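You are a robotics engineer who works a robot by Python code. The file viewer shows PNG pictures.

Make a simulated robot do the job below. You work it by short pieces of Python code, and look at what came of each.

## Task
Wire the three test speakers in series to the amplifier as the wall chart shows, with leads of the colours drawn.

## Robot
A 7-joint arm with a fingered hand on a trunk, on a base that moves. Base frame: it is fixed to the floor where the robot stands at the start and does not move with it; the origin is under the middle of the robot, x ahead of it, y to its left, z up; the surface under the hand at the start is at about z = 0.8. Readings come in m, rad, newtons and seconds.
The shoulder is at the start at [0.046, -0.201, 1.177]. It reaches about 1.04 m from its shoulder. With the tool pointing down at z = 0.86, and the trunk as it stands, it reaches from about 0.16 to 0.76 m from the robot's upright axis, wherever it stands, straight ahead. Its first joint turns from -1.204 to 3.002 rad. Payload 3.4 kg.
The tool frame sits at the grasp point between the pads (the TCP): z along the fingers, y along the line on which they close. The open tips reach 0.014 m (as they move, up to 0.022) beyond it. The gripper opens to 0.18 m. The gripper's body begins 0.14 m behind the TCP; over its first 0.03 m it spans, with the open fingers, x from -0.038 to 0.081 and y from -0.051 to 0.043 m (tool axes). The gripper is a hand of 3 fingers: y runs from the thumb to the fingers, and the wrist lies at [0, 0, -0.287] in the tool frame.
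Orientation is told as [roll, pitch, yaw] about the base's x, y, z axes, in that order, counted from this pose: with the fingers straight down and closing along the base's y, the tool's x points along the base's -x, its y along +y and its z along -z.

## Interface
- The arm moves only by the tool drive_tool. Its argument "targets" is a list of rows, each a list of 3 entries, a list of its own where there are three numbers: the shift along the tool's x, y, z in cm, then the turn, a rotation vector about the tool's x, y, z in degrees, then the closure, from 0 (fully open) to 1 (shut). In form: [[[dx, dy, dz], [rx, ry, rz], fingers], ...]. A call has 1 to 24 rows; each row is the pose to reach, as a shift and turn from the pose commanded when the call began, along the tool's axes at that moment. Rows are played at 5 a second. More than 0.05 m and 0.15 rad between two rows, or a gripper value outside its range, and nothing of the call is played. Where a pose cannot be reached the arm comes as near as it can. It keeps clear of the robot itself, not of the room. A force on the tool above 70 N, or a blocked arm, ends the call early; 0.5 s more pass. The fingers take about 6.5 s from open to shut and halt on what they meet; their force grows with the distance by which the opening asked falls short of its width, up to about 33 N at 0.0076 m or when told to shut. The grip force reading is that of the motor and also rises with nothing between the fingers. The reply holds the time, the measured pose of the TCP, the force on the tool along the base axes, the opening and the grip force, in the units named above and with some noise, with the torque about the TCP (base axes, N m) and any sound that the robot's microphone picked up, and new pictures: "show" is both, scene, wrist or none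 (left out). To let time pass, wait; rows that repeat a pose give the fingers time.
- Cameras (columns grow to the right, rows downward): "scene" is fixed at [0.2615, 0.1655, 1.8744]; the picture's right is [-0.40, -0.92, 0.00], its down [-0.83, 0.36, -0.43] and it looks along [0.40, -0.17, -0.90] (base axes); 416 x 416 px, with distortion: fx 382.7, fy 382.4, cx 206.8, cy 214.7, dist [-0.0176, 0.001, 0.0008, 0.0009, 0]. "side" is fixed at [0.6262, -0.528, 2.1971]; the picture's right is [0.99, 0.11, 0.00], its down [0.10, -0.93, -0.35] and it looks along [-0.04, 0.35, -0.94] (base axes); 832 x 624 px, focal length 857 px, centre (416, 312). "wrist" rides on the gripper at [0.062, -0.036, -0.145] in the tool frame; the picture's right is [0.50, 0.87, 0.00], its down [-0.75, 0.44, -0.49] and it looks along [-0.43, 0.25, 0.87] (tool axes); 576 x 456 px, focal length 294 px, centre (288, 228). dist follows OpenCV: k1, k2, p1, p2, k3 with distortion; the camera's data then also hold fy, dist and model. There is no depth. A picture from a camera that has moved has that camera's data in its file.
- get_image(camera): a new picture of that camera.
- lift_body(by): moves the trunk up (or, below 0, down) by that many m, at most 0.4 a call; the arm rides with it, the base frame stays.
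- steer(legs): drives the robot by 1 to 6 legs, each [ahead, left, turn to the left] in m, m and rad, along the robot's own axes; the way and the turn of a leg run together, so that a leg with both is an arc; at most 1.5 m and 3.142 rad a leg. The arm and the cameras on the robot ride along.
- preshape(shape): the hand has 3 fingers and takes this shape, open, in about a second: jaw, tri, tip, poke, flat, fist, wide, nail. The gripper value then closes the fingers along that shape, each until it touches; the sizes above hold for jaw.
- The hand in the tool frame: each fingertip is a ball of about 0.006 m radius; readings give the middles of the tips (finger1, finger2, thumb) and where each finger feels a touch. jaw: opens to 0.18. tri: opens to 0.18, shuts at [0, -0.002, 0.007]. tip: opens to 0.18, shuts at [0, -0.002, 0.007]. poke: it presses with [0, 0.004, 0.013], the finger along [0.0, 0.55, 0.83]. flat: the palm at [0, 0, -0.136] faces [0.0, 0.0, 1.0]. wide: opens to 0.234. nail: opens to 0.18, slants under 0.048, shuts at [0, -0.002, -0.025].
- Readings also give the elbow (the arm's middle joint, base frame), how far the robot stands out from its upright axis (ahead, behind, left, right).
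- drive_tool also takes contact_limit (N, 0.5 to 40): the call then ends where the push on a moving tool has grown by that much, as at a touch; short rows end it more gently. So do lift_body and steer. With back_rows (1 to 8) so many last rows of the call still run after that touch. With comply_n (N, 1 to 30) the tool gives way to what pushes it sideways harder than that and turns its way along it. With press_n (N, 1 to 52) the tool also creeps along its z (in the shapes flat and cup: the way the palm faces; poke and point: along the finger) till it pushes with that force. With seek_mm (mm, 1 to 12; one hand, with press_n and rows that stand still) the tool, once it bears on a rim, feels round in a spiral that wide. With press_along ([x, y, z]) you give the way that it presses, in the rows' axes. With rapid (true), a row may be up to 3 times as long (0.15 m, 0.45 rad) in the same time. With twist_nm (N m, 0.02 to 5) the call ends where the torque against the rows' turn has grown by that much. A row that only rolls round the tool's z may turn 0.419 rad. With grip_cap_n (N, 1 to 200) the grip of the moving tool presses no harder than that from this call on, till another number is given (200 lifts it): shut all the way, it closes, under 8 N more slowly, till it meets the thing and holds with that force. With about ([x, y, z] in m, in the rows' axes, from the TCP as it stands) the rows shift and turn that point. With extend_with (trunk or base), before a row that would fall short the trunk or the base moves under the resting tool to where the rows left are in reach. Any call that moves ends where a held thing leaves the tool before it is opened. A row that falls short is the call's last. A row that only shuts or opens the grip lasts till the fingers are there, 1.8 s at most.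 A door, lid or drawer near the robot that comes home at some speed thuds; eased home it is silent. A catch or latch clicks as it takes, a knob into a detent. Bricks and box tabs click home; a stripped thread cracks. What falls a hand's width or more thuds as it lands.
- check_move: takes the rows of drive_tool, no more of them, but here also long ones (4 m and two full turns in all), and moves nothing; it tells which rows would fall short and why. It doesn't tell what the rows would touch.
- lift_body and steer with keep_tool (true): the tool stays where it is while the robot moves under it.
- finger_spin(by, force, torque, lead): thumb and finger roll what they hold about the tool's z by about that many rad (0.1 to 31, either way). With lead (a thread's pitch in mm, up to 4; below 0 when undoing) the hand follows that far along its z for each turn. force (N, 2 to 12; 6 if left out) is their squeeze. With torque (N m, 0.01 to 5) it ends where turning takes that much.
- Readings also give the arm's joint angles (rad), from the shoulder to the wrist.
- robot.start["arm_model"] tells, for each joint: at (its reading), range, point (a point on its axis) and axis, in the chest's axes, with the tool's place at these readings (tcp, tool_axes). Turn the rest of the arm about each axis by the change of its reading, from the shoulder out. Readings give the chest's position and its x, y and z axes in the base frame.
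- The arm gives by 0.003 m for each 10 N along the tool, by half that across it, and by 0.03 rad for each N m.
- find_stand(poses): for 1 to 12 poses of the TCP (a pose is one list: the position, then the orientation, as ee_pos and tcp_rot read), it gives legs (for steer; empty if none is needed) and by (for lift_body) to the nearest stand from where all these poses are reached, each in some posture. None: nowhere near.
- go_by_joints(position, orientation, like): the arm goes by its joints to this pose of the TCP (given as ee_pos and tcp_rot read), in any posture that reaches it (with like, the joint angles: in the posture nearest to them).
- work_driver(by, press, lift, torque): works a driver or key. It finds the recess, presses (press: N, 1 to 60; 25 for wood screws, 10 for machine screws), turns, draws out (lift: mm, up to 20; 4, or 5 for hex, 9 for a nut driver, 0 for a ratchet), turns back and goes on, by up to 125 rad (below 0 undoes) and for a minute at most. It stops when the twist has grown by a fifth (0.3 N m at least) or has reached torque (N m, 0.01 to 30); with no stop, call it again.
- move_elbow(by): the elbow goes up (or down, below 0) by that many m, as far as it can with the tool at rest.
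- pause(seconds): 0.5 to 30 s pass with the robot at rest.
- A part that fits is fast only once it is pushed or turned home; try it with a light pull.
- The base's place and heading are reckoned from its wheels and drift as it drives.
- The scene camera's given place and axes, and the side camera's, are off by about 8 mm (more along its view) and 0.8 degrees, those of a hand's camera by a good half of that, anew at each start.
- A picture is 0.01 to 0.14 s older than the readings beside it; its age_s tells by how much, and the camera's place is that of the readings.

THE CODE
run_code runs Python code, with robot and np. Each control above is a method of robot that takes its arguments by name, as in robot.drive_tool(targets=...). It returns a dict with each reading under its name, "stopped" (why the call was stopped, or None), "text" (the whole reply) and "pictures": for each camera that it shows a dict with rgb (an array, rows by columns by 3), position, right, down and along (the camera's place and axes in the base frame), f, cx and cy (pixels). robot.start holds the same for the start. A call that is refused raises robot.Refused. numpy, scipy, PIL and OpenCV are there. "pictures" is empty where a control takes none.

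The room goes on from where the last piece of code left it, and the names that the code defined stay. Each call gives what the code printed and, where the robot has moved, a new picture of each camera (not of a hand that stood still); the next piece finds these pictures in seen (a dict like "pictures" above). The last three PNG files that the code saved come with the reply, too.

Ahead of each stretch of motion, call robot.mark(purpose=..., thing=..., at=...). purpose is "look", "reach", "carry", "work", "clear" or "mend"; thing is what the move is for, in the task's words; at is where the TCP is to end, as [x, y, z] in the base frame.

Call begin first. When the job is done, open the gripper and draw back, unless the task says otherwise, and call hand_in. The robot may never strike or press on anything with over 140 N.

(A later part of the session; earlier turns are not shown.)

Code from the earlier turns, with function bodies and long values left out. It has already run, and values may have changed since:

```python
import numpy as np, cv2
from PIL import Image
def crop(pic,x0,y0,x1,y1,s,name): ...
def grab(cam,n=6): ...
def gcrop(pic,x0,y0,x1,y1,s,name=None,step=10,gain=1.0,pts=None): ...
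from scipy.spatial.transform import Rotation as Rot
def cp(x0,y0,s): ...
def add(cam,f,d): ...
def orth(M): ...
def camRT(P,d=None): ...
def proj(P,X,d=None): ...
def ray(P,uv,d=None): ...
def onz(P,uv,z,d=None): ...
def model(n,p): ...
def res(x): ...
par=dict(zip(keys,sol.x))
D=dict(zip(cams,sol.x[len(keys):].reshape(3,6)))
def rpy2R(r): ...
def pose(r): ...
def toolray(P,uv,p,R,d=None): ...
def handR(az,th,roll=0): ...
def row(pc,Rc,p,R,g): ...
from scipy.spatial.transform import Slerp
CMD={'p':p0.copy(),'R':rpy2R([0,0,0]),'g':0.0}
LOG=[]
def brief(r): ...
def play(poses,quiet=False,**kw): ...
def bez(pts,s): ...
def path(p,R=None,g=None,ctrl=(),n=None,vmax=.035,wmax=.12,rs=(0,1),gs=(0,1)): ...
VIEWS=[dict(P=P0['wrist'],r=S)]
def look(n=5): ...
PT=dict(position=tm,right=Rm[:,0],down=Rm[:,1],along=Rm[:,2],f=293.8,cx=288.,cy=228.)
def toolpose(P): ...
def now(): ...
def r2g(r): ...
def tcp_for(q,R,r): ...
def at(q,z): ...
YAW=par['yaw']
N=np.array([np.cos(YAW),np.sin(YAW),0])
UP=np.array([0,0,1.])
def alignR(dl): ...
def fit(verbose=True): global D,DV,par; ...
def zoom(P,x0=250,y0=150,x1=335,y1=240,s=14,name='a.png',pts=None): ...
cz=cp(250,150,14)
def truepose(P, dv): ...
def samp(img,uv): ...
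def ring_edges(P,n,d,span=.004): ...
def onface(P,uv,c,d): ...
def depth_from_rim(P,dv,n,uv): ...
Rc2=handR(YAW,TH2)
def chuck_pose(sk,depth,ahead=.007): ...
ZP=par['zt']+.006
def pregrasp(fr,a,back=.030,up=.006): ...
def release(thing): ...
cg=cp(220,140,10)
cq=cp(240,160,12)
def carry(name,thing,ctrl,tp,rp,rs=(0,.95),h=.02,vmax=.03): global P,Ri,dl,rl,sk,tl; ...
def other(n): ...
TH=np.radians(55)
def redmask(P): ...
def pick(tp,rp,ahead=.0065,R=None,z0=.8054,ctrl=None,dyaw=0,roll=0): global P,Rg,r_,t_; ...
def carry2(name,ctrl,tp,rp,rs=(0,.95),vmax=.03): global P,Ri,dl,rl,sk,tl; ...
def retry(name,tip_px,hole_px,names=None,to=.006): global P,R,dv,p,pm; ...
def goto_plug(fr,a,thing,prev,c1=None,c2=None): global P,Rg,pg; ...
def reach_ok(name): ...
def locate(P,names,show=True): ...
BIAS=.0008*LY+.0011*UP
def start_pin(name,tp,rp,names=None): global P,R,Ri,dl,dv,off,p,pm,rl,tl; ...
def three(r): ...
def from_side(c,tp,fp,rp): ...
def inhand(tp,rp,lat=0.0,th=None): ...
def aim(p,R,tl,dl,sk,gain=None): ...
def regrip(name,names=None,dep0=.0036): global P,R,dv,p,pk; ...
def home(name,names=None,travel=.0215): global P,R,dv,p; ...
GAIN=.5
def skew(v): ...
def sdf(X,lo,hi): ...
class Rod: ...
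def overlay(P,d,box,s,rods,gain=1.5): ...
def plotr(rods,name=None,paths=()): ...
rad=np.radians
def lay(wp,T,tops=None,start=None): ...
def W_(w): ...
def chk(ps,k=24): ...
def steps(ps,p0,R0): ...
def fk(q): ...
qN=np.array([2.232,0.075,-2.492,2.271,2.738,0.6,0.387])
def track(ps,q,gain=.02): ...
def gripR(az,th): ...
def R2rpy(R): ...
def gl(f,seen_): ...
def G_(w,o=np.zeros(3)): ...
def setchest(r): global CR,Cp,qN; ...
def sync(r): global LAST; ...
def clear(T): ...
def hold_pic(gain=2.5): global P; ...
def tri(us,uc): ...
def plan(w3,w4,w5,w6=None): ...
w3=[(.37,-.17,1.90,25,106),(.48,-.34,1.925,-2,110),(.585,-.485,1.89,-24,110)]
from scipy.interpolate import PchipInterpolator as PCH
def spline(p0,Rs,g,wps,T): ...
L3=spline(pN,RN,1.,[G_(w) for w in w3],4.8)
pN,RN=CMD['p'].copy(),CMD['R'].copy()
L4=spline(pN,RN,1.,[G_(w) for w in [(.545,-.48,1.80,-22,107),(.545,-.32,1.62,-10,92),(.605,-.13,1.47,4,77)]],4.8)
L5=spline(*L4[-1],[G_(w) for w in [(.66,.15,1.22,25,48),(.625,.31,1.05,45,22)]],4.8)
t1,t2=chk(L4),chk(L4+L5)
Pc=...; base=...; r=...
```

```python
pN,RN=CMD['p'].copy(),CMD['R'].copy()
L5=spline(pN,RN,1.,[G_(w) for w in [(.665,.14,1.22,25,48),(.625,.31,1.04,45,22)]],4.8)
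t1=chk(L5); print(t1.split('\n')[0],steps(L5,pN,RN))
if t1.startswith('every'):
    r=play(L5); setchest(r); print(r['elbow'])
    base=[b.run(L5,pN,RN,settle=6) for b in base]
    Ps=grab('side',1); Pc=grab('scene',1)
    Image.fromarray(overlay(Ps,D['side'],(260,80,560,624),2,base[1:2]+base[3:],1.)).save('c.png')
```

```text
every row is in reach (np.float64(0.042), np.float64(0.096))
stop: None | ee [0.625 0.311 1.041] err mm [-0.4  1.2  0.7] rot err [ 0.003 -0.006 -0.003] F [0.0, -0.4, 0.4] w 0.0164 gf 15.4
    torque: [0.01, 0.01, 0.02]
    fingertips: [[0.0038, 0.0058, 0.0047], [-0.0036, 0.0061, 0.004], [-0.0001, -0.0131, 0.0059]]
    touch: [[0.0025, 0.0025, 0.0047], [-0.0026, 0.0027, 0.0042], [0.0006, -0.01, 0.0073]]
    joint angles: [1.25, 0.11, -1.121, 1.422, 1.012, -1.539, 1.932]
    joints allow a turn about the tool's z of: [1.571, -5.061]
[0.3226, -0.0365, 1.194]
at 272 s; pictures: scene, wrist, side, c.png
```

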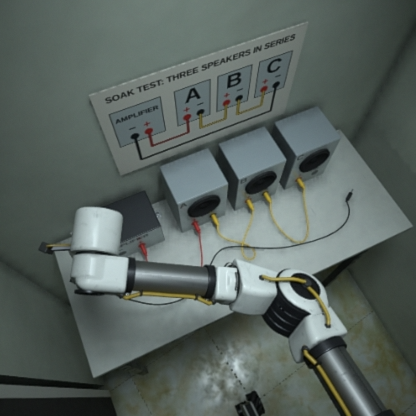

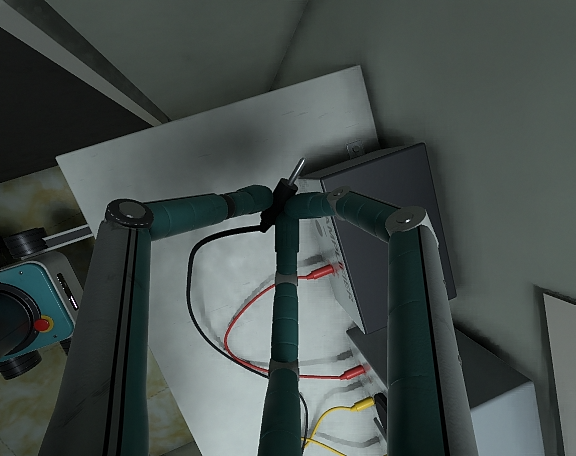

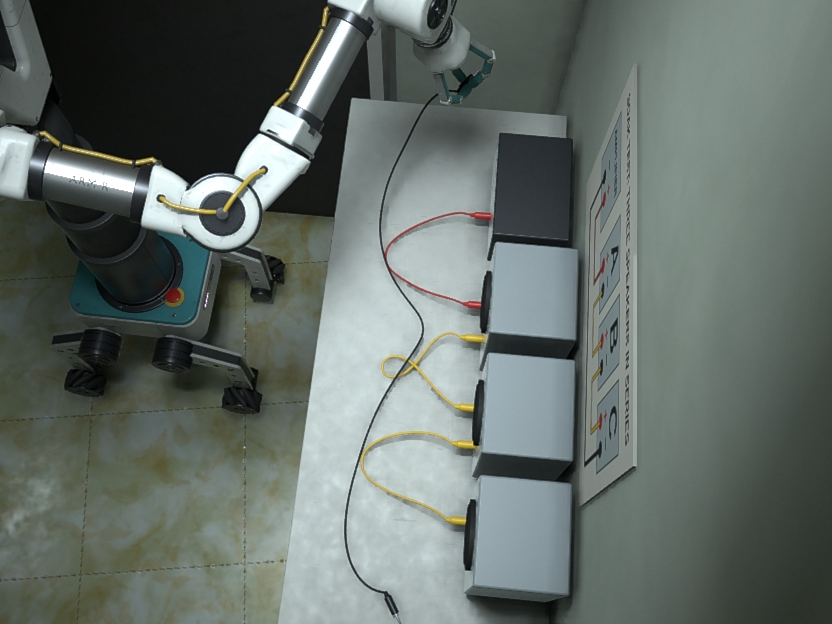

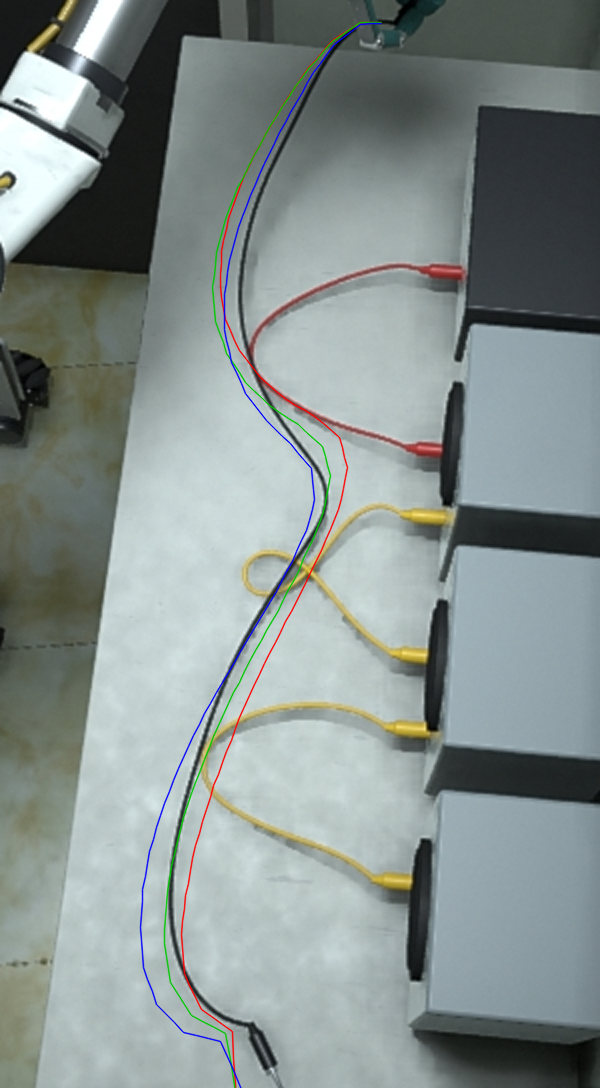

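```python
pN,RN=CMD['p'].copy(),CMD['R'].copy()
r=robot.lift_body(by=-.15); sync(r)
base=[b.run(spline(pN,RN,1.,[(CMD['p'],CMD['R'])],2),pN,RN,settle=4) for b in base]
P=look(8)
c=gcrop(P,240,130,480,400,4,'a.png',step=20,pts=proj(P,np.array([model(n,par) for n in ('M-','M+','A+','M_tfl','M_tfr','M_bfl','M_bfr','M_tbl','M_tbr')]),D['wrist']))
```

```text
clock: 274.7
ee_pos: [0.6238, 0.31, 0.8927]
tcp_rot: [-0.004, 0.386, -2.358]
contact_force: [-0.6, -0.2, -0.3]
torque: [0.01, -0.02, 0.0]
gripper_width: 0.0164
gripper_force: 15.0
shape: jaw
fingertips: [[0.0038, 0.0058, 0.0047], [-0.0036, 0.0061, 0.004], [-0.0001, -0.0131, 0.0059]]
touch: [[0.0033, 0.0027, 0.0054], [-0.0026, 0.0032, 0.0055], [0.0008, -0.0096, 0.0071]]
joint angles: [1.093, -0.08, -0.747, 1.494, 0.635, -1.833, 1.759]
elbow: [0.3145, 0.0311, 0.9637]
trunk travel left (down, up): [-0.264, 0.278]
robot x, y, heading: [-0.0697, 0.174, -0.002]
stands out: [0.739, 0.285, 0.271, 0.271]
chest position: [-0.0322, 0.1777, 1.1573]
chest axes: [[0.9937, 0.0007, -0.1123], [-0.0006, 1.0, 0.0015], [0.1123, -0.0015, 0.9937]]
at 275 s; pictures: scene, wrist, side, a.png
```

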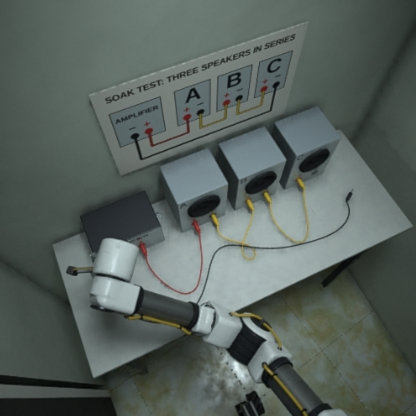

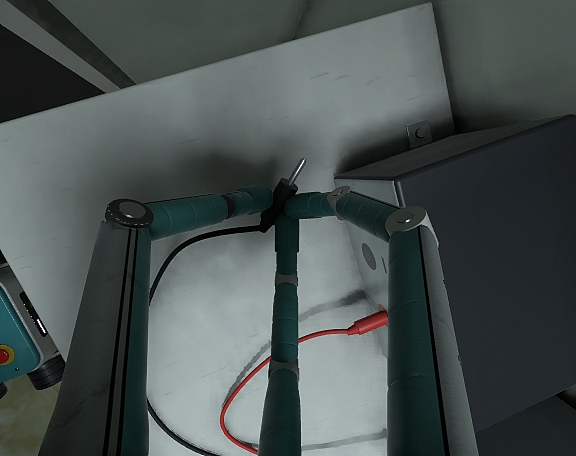

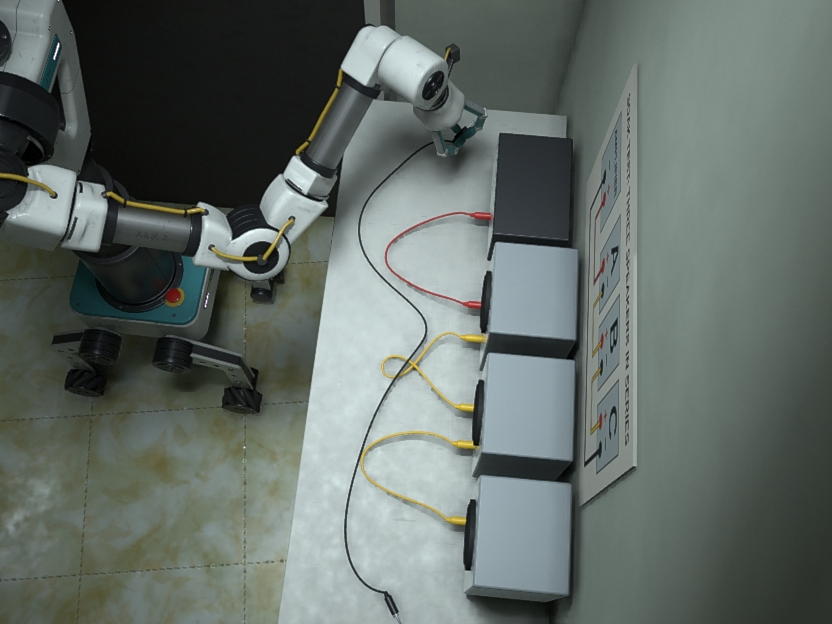

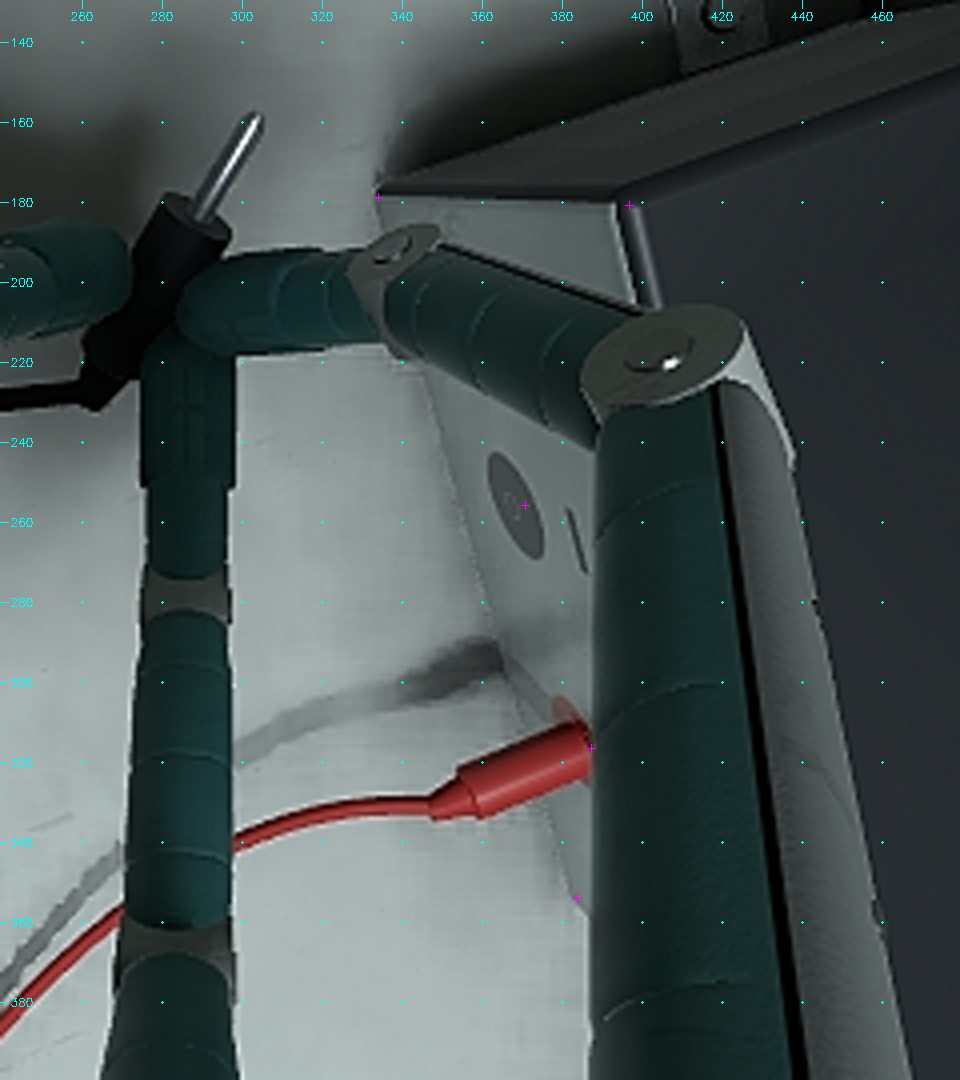

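```python
pN,RN=CMD['p'].copy(),CMD['R'].copy()
Rd=gripR(rad(38),0); pd=np.array([.60,.315,.8150])
pgx,prex,Rgx=pregrasp(np.array([.61,.328,ZP]),rad(38))
skm,skc=model('M-',par),model('C-',par); pg2,pre2,Rg2=pregrasp(np.array([.595,-.505,ZP]),rad(-58))
seq=[(pd,Rd),(prex,Rgx),(pgx,Rgx),(skm-.055*N+.01*UP,handR(YAW,TH)),(chuck_pose(skm,.025),Rc2),(np.array([.6,.2,.9]),Rc2),(np.array([.57,-.2,.9]),handR(rad(-25),TH)),(pre2,Rg2),(pg2,Rg2),(skc-.055*N+.01*UP,handR(YAW,TH)),(chuck_pose(skc,.025),Rc2)]
t1=chk([(a,b,.9) for a,b in seq]); print(t1.split('\n')[0])
ps=path(pd+.004*UP,Rd,ctrl=[pd+.04*UP],vmax=.014,wmax=.07,rs=(0,.8))+[(pd+.002*UP,Rd,1.),(pd+.0007*UP,Rd,1.),(pd,Rd,1.)]
t2=chk(ps); print(t2.split('\n')[0],len(ps))
if t1.startswith('every') and t2.startswith('every'):
    r=play(ps); setchest(r); print(r['elbow'])
```

```text
every row is in reach
every row is in reach 13
stop: None | ee [0.601 0.315 0.813] err mm [ 0.7 -0.3 -1.6] rot err [-0.001 -0.006  0.002] F [0.0, 0.6, 1.7] w 0.0164 gf 14.8
    torque: [0.0, -0.07, -0.01]
    fingertips: [[0.0038, 0.0058, 0.0047], [-0.0036, 0.0061, 0.004], [-0.0001, -0.0131, 0.0059]]
    touch: [[0.0024, 0.0032, 0.0044], [-0.0022, 0.0031, 0.0049], [-0.0001, -0.0098, 0.0071]]
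    joint angles: [1.297, -0.159, -1.061, 1.054, 0.932, -1.827, 1.93]
    joints allow a turn about the tool's z of: [1.222, -5.061]
[0.3363, 0.069, 1.03]
at 278 s; pictures: scene, wrist, side
```

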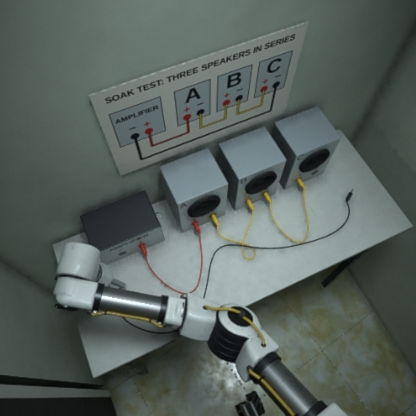

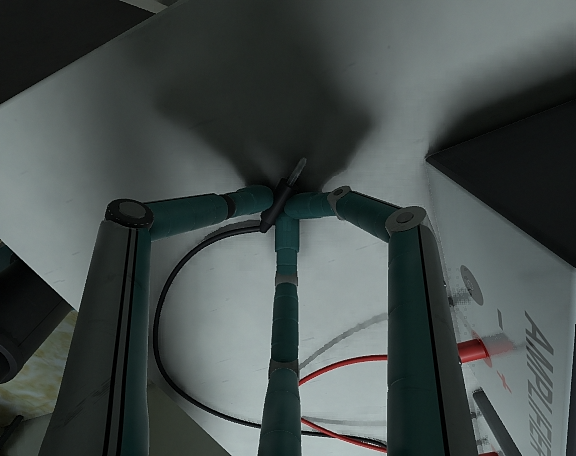

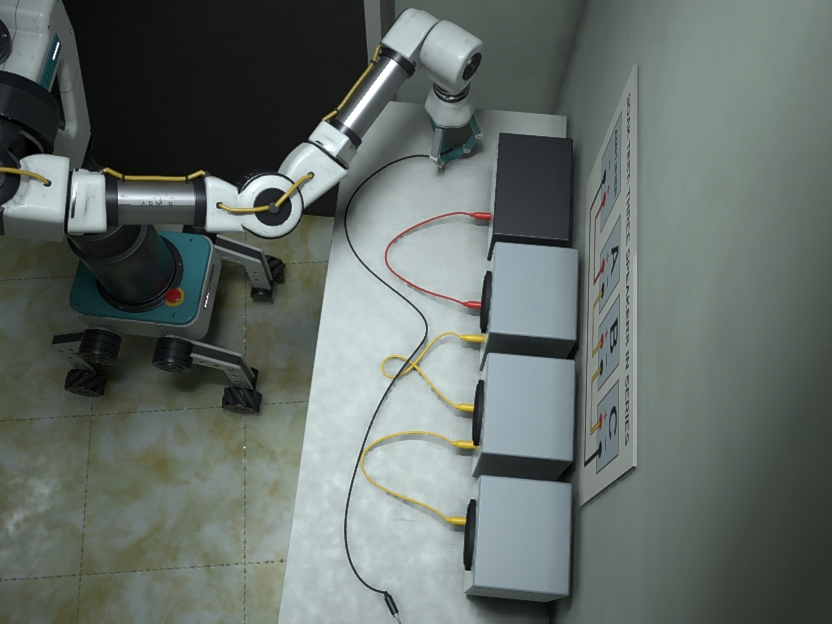

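```python
a_=rad(38); f_=np.array([np.cos(a_),np.sin(a_),0]); fr=at(pd+Rd@np.array([.0143,-.004,.007]),ZP)
pg,pre,Rg=pregrasp(fr,a_,.032,.003); gO=r2g(.0195)
robot.mark(purpose='reach',thing='black lead, plug for amplifier -',at=pg.tolist())
pc=CMD['p'].copy(); Rc_=CMD['R'].copy()
ps=[(pc,Rc_,r2g(.016)),(pc+.0005*UP,Rc_,gO),(pc+.002*UP,Rc_,gO),(pc+.007*UP,Rc_,gO),(pc+.013*UP,Rc_,gO)]
CMD['p']=ps[-1][0]; CMD['g']=gO
ps+=path(pre,Rg,gO,ctrl=[pc+.03*UP],wmax=.125,rs=(0,1)); CMD['p']=pc; print(len(ps))
r=play(ps,grip_cap_n=3); print(r['elbow'])
P=look(); gcrop(P,220,140,340,260,10,'a.png',pts=proj(P,np.array([fr+.0173*f_,fr-.0286*f_]),D['wrist']),gain=1.4);
```

```text
17
stop: None | ee [0.571 0.296 0.835] err mm [ 0.647 -0.301 -1.714] rot err [-0.002 -0.004 -0.003] F [-0.3, 0.0, 0.0] w 0.0241 gf 0.0
    torque: [-0.03, 0.04, 0.0]
    fingertips: [[0.0171, 0.0089, 0.0077], [-0.0176, 0.0103, 0.0081], [0.0, -0.0188, 0.0077]]
    joint angles: [0.841, 0.443, -1.211, 2.028, 0.223, -1.08, 1.826]
    joints allow a turn about the tool's z of: [2.269, -6.283]
[0.2339, -0.1621, 0.8937]
at 282 s; pictures: scene, wrist, side, a.png
```

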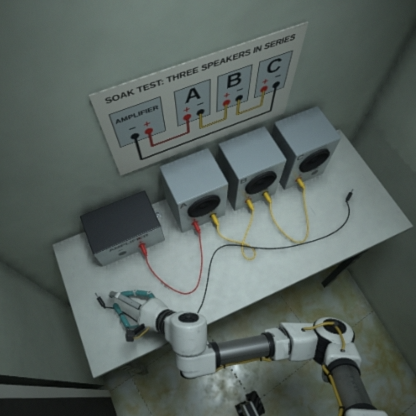

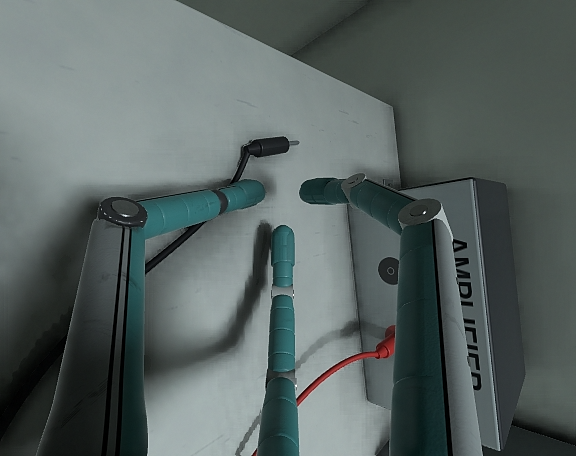

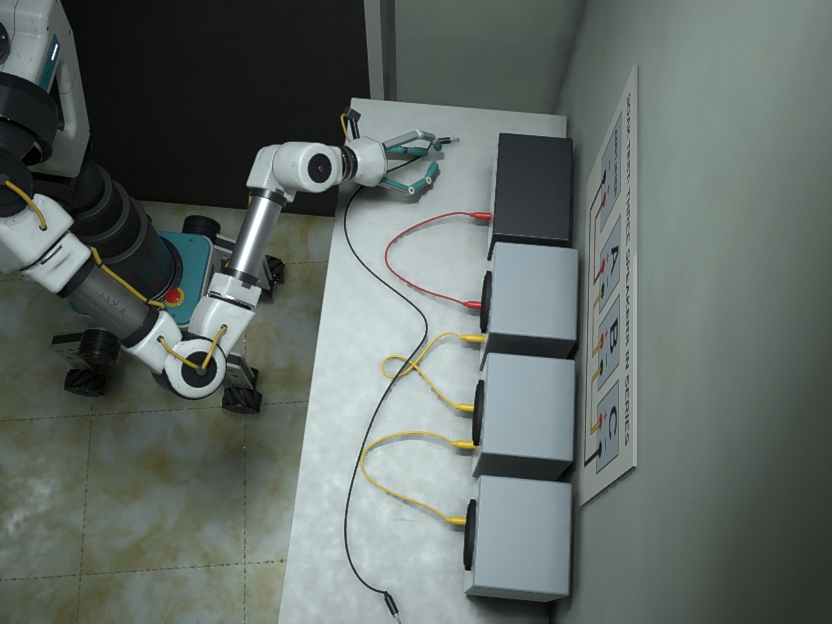

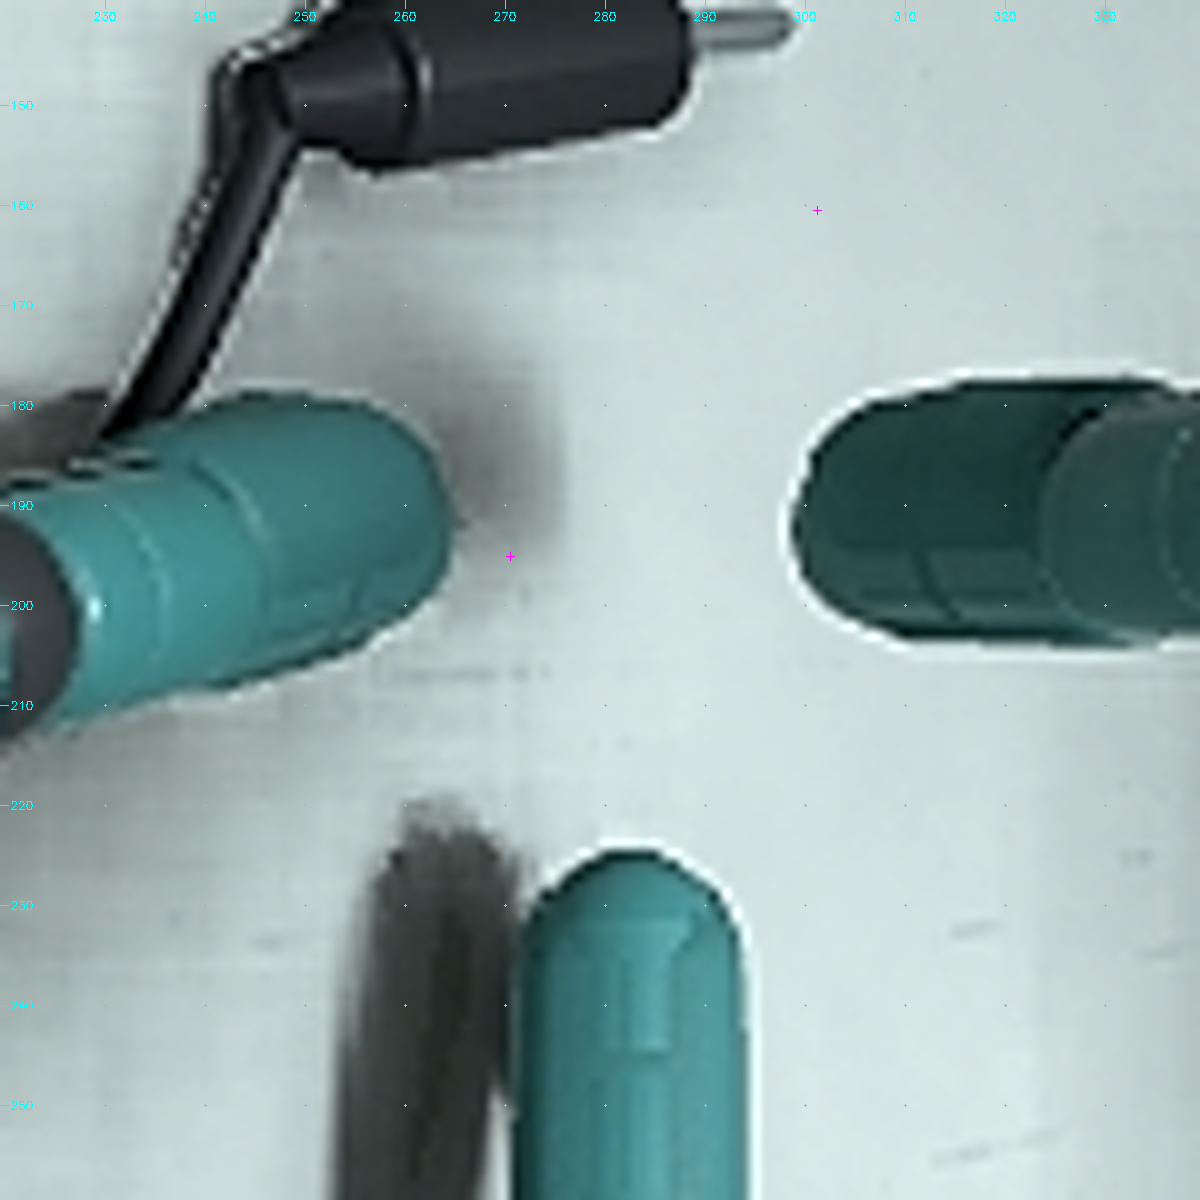

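```python
t_,r_=onz(P,cg(792,27),ZP,D['wrist']),onz(P,cg(358,84),ZP,D['wrist']); a_=np.arctan2(*(t_-r_)[1::-1]); print(t_,r_,np.linalg.norm(t_-r_),np.degrees(a_))
f_=np.array([np.cos(a_),np.sin(a_),0]); fr=r_+.0286*f_
pg,pre,Rg=pregrasp(fr,a_,.032,.004)
robot.mark(purpose='reach',thing='black lead, plug for amplifier -',at=pg.tolist())
ps=path(pre,Rg,gO,wmax=.11); t1=chk(ps+[(pg,Rg,gO)]); print(t1.split('\n')[0],len(ps))
if t1.startswith('every'):
    r=play(ps); setchest(r); print(r['elbow'],clear(qN[None]))
    P=look(); gcrop(P,220,140,340,260,10,'a.png',pts=proj(P,np.array([fr+.0173*f_,fr-.0286*f_]),D['wrist']),gain=1.4)
```

```text
[0.621 0.352 0.806] [0.576 0.341 0.806] 0.04641091565992308 13.389768963295216
every row is in reach 6
stop: None | ee [0.557 0.337 0.835] err mm [ 1.013  0.048 -2.614] rot err [-0.    -0.001  0.009] F [0.4, 0.0, 0.0] w 0.0241 gf 0.0
    torque: [-0.04, 0.02, -0.02]
    fingertips: [[0.0171, 0.0089, 0.0077], [-0.0176, 0.0103, 0.0081], [0.0, -0.0188, 0.0077]]
    joint angles: [0.78, 0.117, -1.279, 1.878, -0.171, -1.496, 2.154]
    joints allow a turn about the tool's z of: [1.571, -6.283]
[0.2268, -0.039, 0.8603] [0.038]
at 283 s; pictures: scene, wrist, side, a.png
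```

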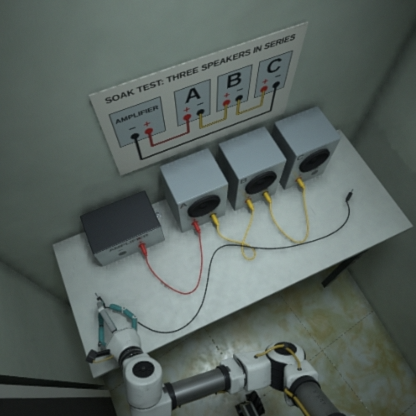

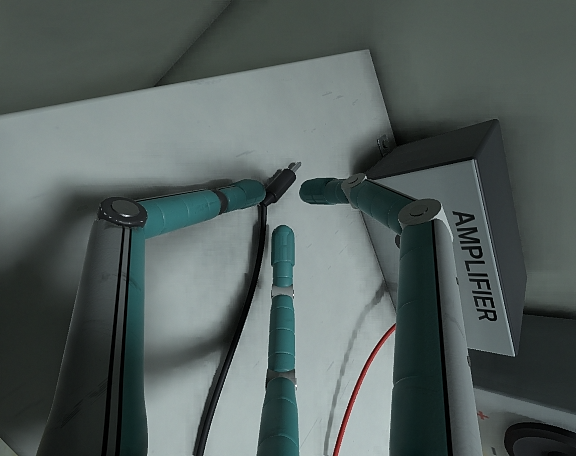

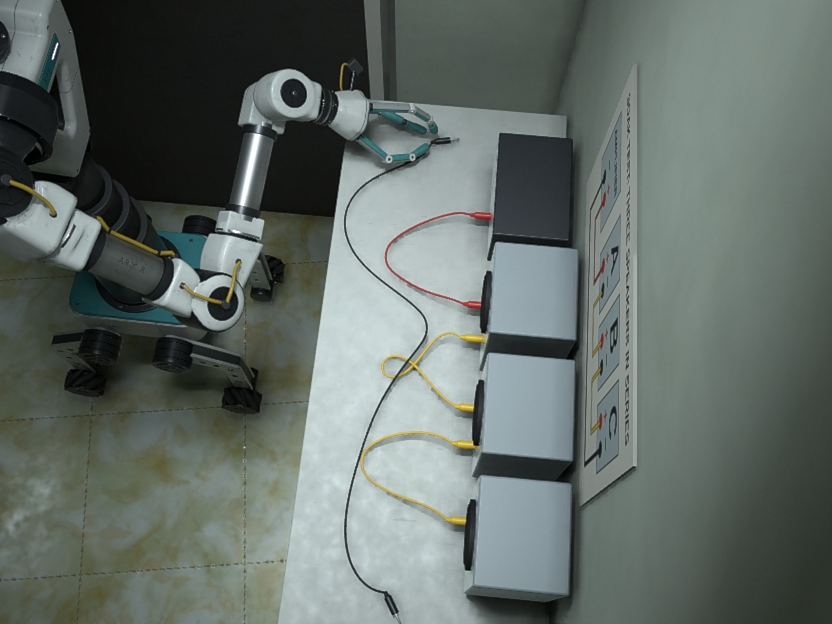

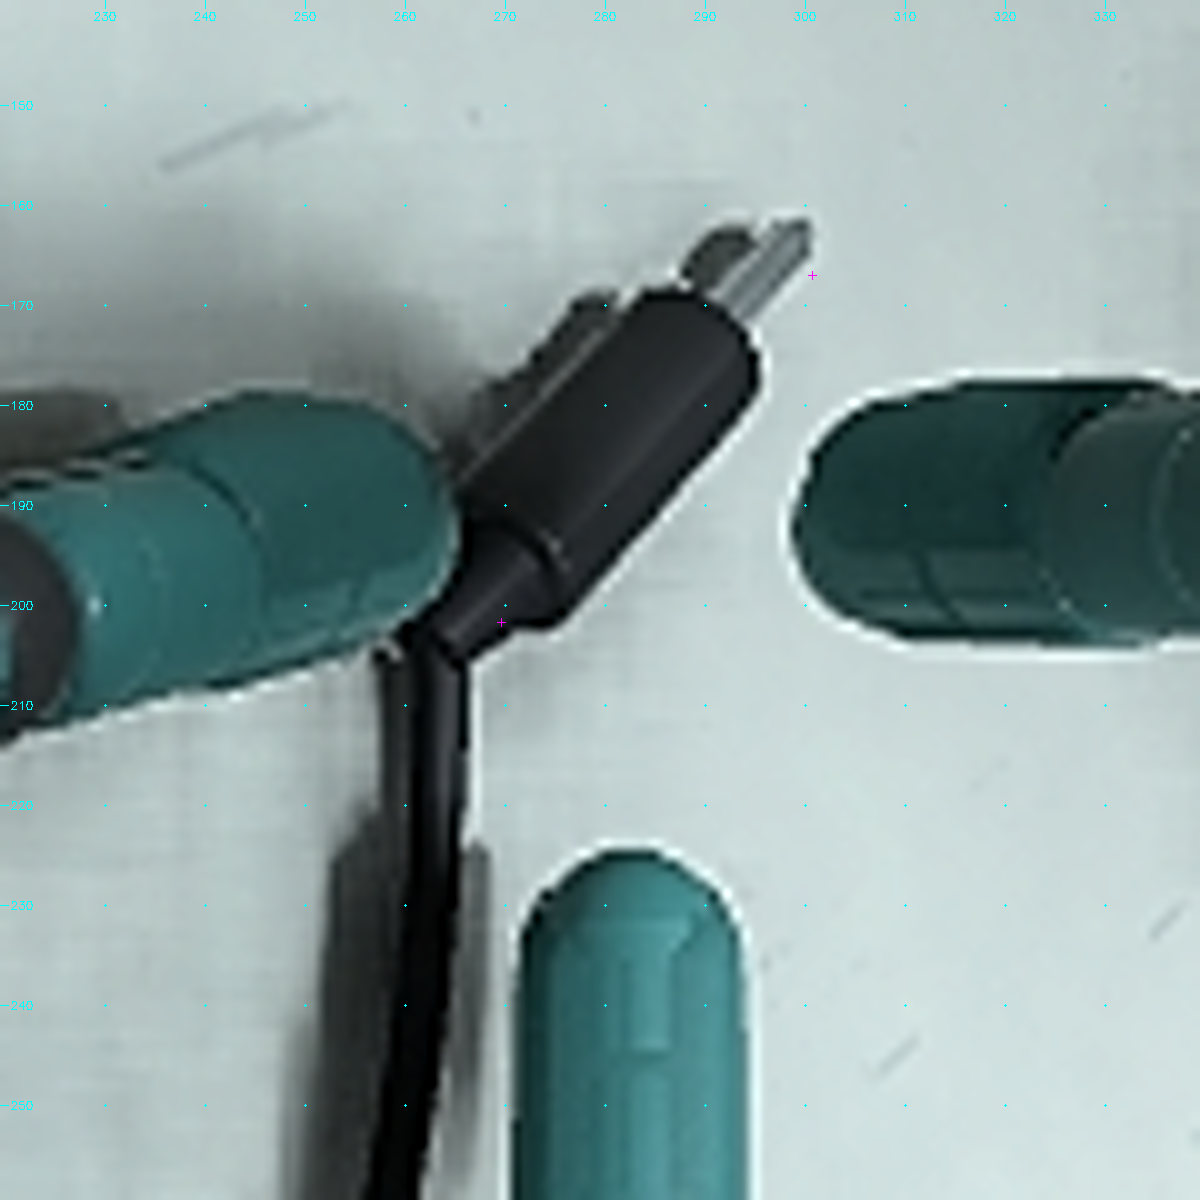

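```python
dP=np.mean([pose(r_l)[0]-c_['p'] for c_,r_l in LOG[-3:]]+[toolpose(v['P'])[0]-v['cmd']['p'] for v in VIEWS[-2:]],0)
dR=np.mean([Rot.from_matrix(c_['R'].T@pose(r_l)[1]).as_rotvec() for c_,r_l in LOG[-3:]],0); print(dP*1e3,dR)
CMD['p']=CMD['p']+dP; CMD['R']=CMD['R']@Rot.from_rotvec(dR).as_matrix()
r=pick(cg(807,222),cg(512,574),ahead=.008); setchest(r); print(r['elbow'],clear(qN[None]))
```

```text
[ 0.625 -0.134 -2.493] [-0.001  0.002 -0.003]
plug [0.623 0.354 0.806] [0.579 0.342 0.806] 0.04545120273898034 0.267509924842941 dz -0.00019601910272731837
stop: None | ee [0.585 0.344 0.816] err mm [0.161 0.438 1.285] rot err [ 0.002 -0.    -0.003] F [0.7, 0.2, 2.1] w 0.015 gf 2.7
    mean force: [0.35, 0.22, 1.41]
    torque: [0.01, 0.0, -0.03]
    fingertips: [[0.0074, 0.0039, 0.0049], [-0.0089, 0.0067, 0.0059], [0.0004, -0.0119, 0.0059]]
    touch: [-, [-0.0076, 0.0017, 0.0069], [-0.003, -0.0093, 0.0084]]
    joint angles: [0.796, 0.12, -1.269, 1.785, -0.143, -1.386, 2.147]
    joints allow a turn about the tool's z of: [1.571, -6.283]
[0.2361, -0.0404, 0.8651] [0.02]
at 286 s; pictures: scene, wrist, side, a.png
```

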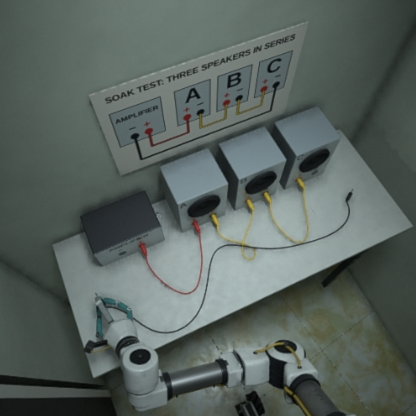

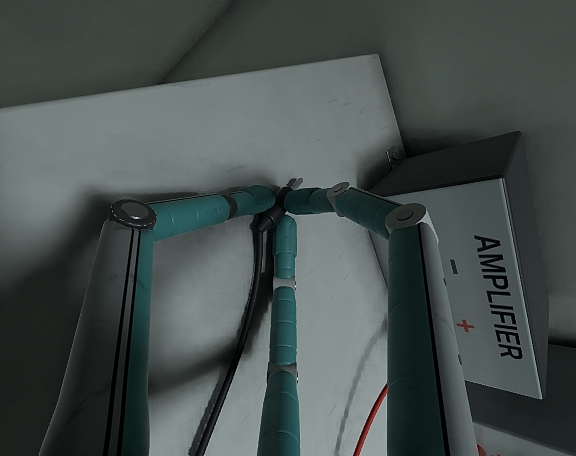

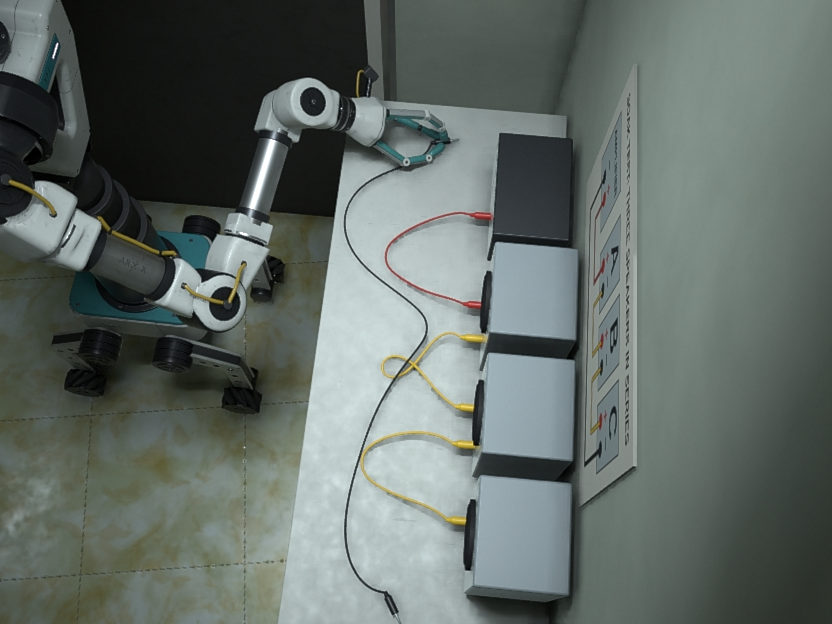

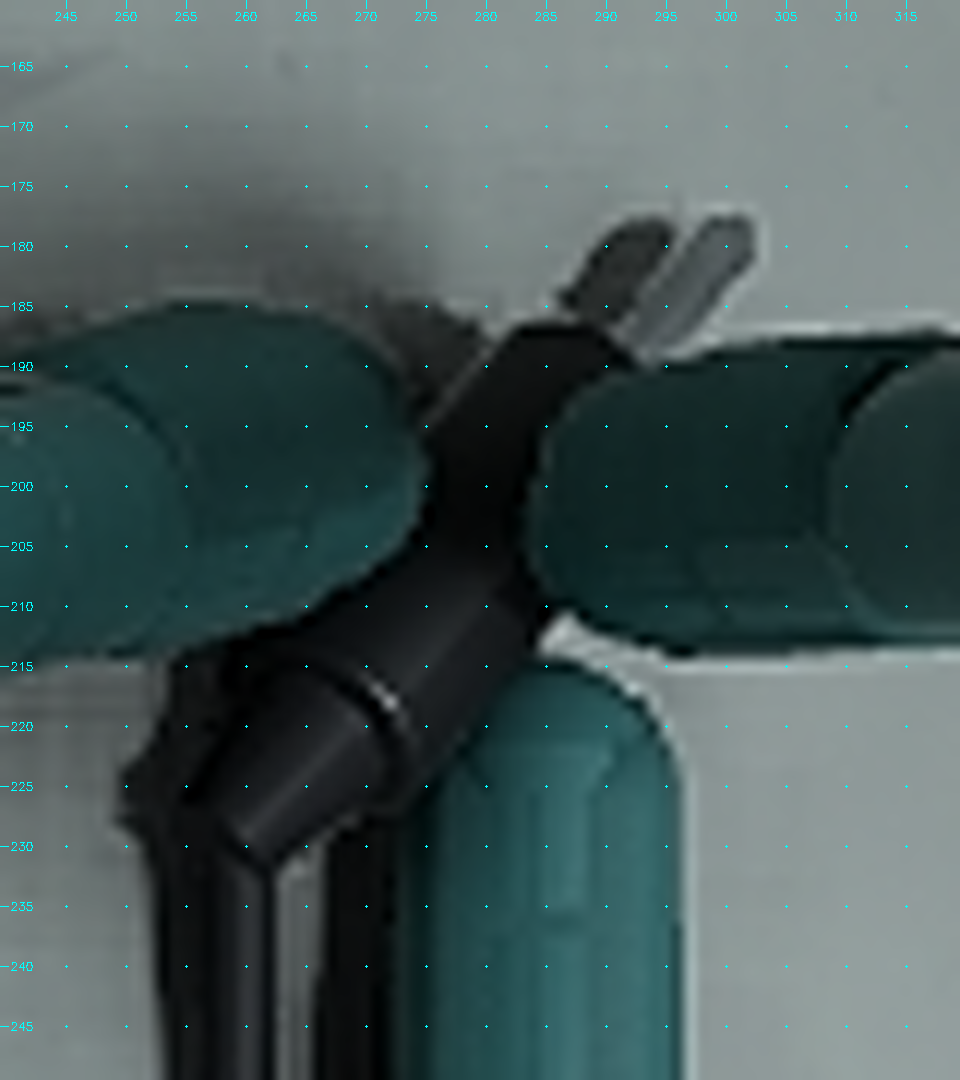

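```python
OFF=np.array([0,-.001,0.])
if reach_ok('M-'):
    tl,rl,dl=inhand(cq(748,222),cq(305,738)); sk=model('M-',par); Ri=alignR(dl); pre=sk-.013*N-Ri@tl-OFF
    robot.mark(purpose='carry',thing='black lead, plug for amplifier -',at=(pre+.013*N).tolist())
    pc=CMD['p'].copy(); ps=[(pc+[0,0,z*.02],CMD['R'],CMD['g']) for z in (.06,.18,.4,.7,1)]
    CMD['p']=ps[-1][0]; ps+=path(pre,Ri,ctrl=[pc+[.01,0,.038],np.array([.645,.32,.85]),pre-.02*N+.003*UP],vmax=.016); CMD['p']=pc; print(len(ps))
    r=play(ps); setchest(r); print(r['elbow'],clear(qN[None]))
    P=look(); zoom(P,pts=np.r_[proj(PT,np.array([tl,rl]),D['wrist']),[proj(P,sk,D['wrist'])]])
```

```text
every row is in reach
in hand: from rear 8.9 lat 0.1 up -1.1 mm, yaw 0.3 pitch 1.6 deg [ 0.   0.1  0.1  0.1  0.2  0.1  0.1 -0.5]
16
stop: None | ee [0.64  0.24  0.849] err mm [ 0.181 -0.969  0.633] rot err [0.003 0.002 0.001] F [0.0, -0.3, -0.8] w 0.015 gf 3.0
    torque: [0.01, 0.0, 0.0]
    fingertips: [[0.0074, 0.0039, 0.0049], [-0.01, 0.0061, 0.0064], [-0.0004, -0.0136, 0.006]]
    touch: [-, [-0.0075, 0.0027, 0.0064], [-0.003, -0.0089, 0.0071]]
    joint angles: [0.84, 0.164, -1.126, 1.78, -0.108, -1.534, 2.171]
    joints allow a turn about the tool's z of: [1.396, -6.283]
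[0.2476, -0.0547, 0.8826] [0.055]
at 290 s; pictures: scene, wrist, side, a.png
```

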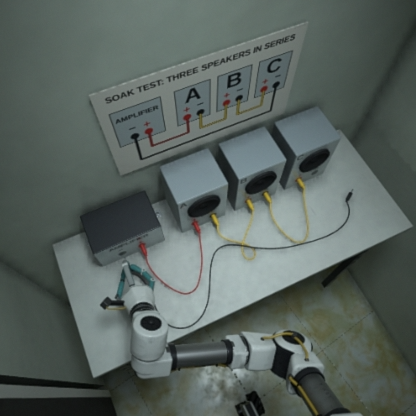

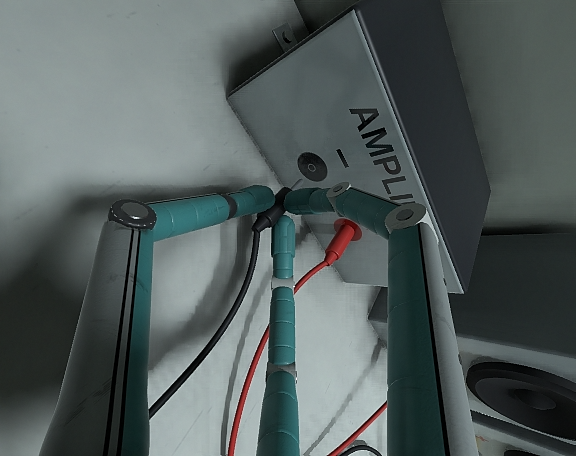

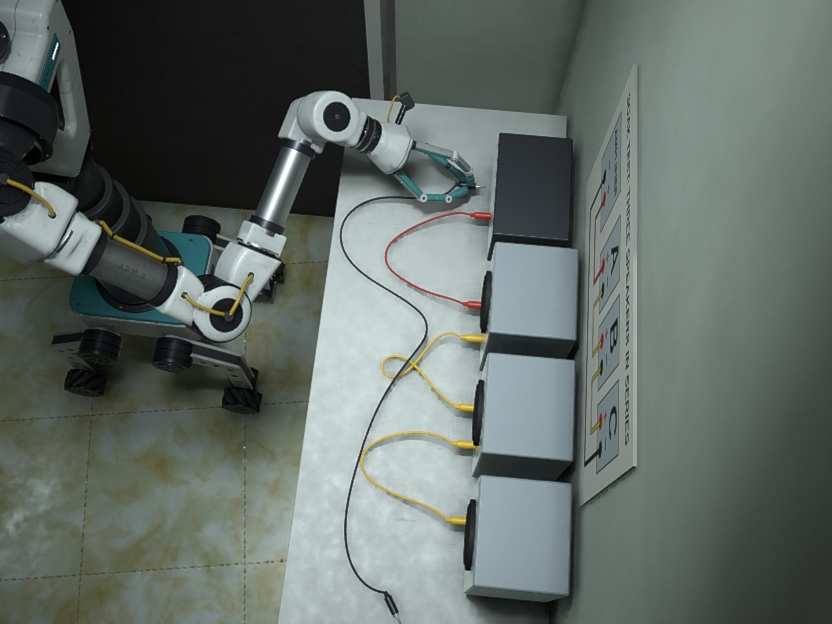

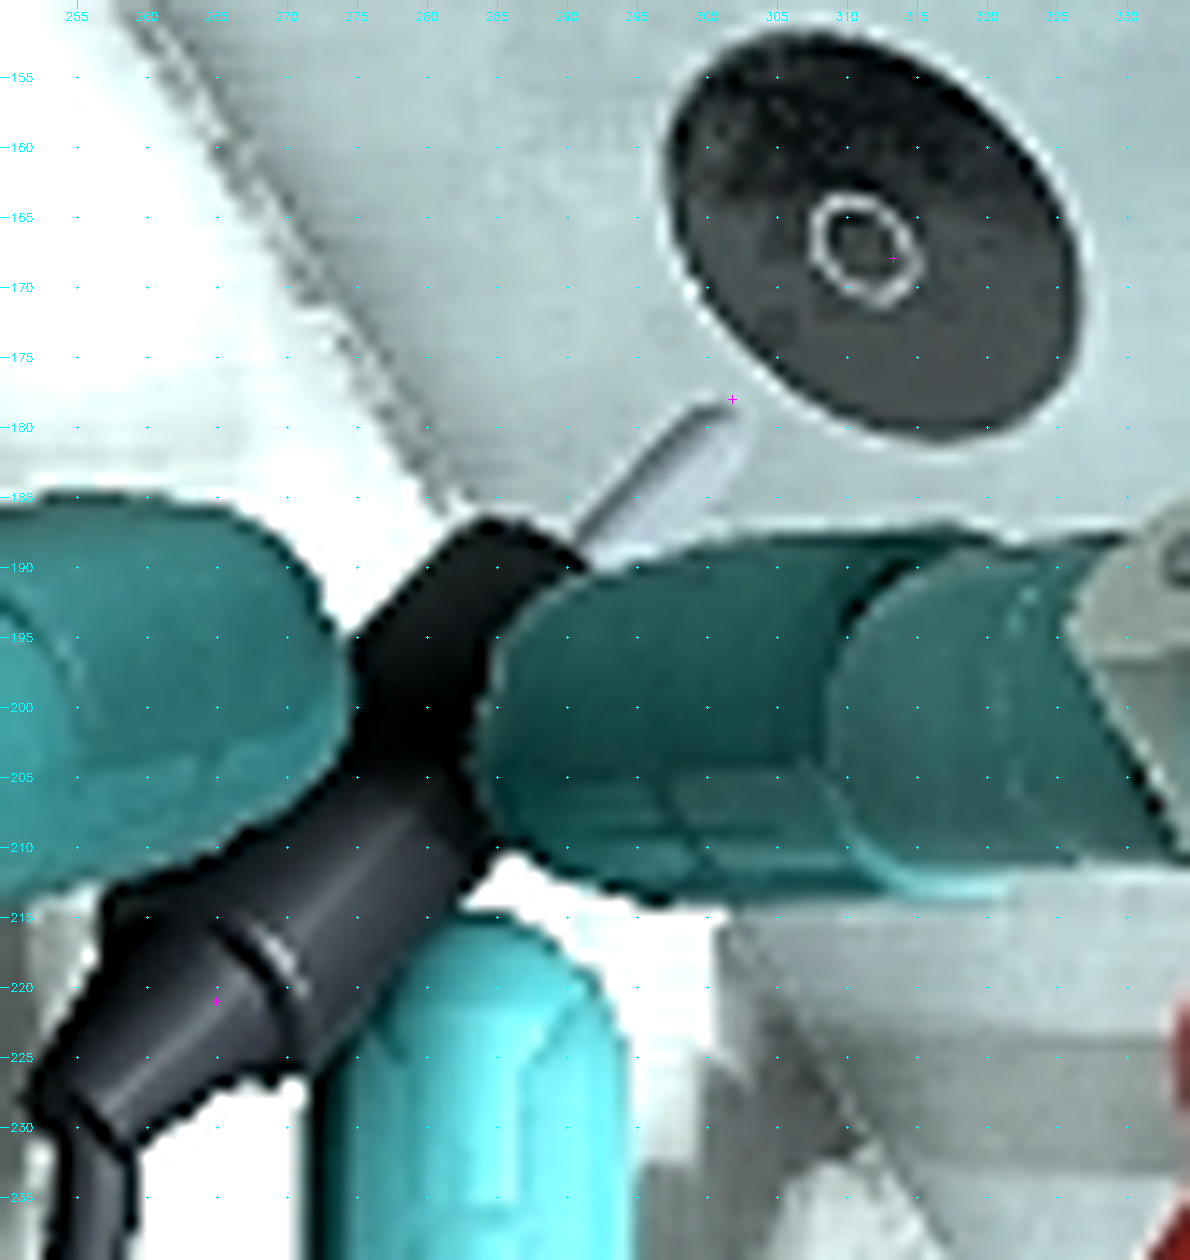

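```python
def refit(n,views):
    A_=[];b_=[]
    for v in views:
        Pv=v['P']
        try: p_,R_,dv_,E_=locate(Pv,[n],show=False)
        except Exception as ex: print('skip',ex); continue
        if n not in E_ or len(E_[n])<35: print('few',{k:len(e) for k,e in E_.items()}); continue
        u=proj(Pv,model(n,par),D['wrist']+dv_); t0,v0=ray(Pv,u,D['wrist']); M_=np.eye(3)-np.outer(v0,v0)
        A_.append(M_); b_.append(M_@(t0-model(n,par))); print(len(E_[n]),v0,b_[-1]*1e3)
    A_.append(np.diag([.1,.1,1.])); b_.append(np.zeros(3))
    return np.linalg.lstsq(np.vstack(A_),np.concatenate(b_),rcond=None)[0]
dM=refit('M-',VIEWS[-5:]); print(dM*1e3,BIAS,GAIN)
inhand(cz(733,408),cz(192,1003));
```

```text
70 [ 0.333 -0.374 -0.866] [-1.976  0.285 -0.883]
49 [ 0.886 -0.155 -0.436] [-0.332 -0.141 -0.626]
few {'M-': 18}
code30:15: RuntimeWarning: invalid value encountered in scalar divide
  if n[1]=='-' and not(.78<a[0]/a[1]<1.15): continue
few {}
72 [ 0.714 -0.288 -0.638] [-0.195  1.194 -0.758]
[-1.9    0.834  0.136] [-0.     0.001  0.001] 0.5
in hand: from rear 9.2 lat 0.2 up -2.0 mm, yaw -0.4 pitch 3.1 deg [ 0.   0.   0.2  0.2  0.4 -0.2  0.3 -1. ]
at 290 s; pictures: none, as the robot has not moved
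```

```python
for bn in 'MABC': par[bn+'x']+=dM[0]; par[bn+'y']+=dM[1]
r=start_pin('M-',cz(733,408),cz(192,1003))
```

```text
in hand: from rear 9.2 lat 0.2 up -2.0 mm, yaw -0.4 pitch 3.1 deg [ 0.   0.   0.2  0.2  0.4 -0.2  0.3 -1. ]
rings {'M-': 72, 'M+': 58} dv mm [-0.207  1.187 -1.607] dr 0.11 res 0.3 tool-cmd mm [-2.842 -0.434 -0.22 ]
hole - tip mm [14.251  1.144  1.341] dir [-0.322  1.447]
rings {'M-': 45, 'M+': 55} dv mm [-0.952  0.038 -0.622] dr 0.12 res 0.28 tool-cmd mm [-3.226  0.685  0.506]
at mouth: hole - tip mm [ 4.38  -0.902 -0.666]
stop: None | ee [0.659 0.242 0.85 ] err mm [-0.877  0.926  0.671] rot err [-0.003  0.003  0.001] F [-2.5, 0.6, 0.8] w 0.0153 gf 2.6
    torque: [0.0, 0.03, 0.01]
    fingertips: [[0.0074, 0.0039, 0.0049], [-0.0095, 0.0061, 0.0059], [-0.0004, -0.0136, 0.006]]
    touch: [-, [-0.0081, 0.0016, 0.0071], [-0.0035, -0.0095, 0.0067]]
    joint angles: [0.88, 0.147, -1.117, 1.717, -0.065, -1.511, 2.157]
    joints allow a turn about the tool's z of: [1.396, -6.283]
rings {'M-': 32, 'M+': 57} dv mm [-0.914  0.836 -1.443] dr 0.08 res 0.29 tool-cmd mm [-3.215  0.579  0.657]
travel past mouth 0.0057087137802678345
at 293 s; pictures: scene, wrist, side, b.png, a.png
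```

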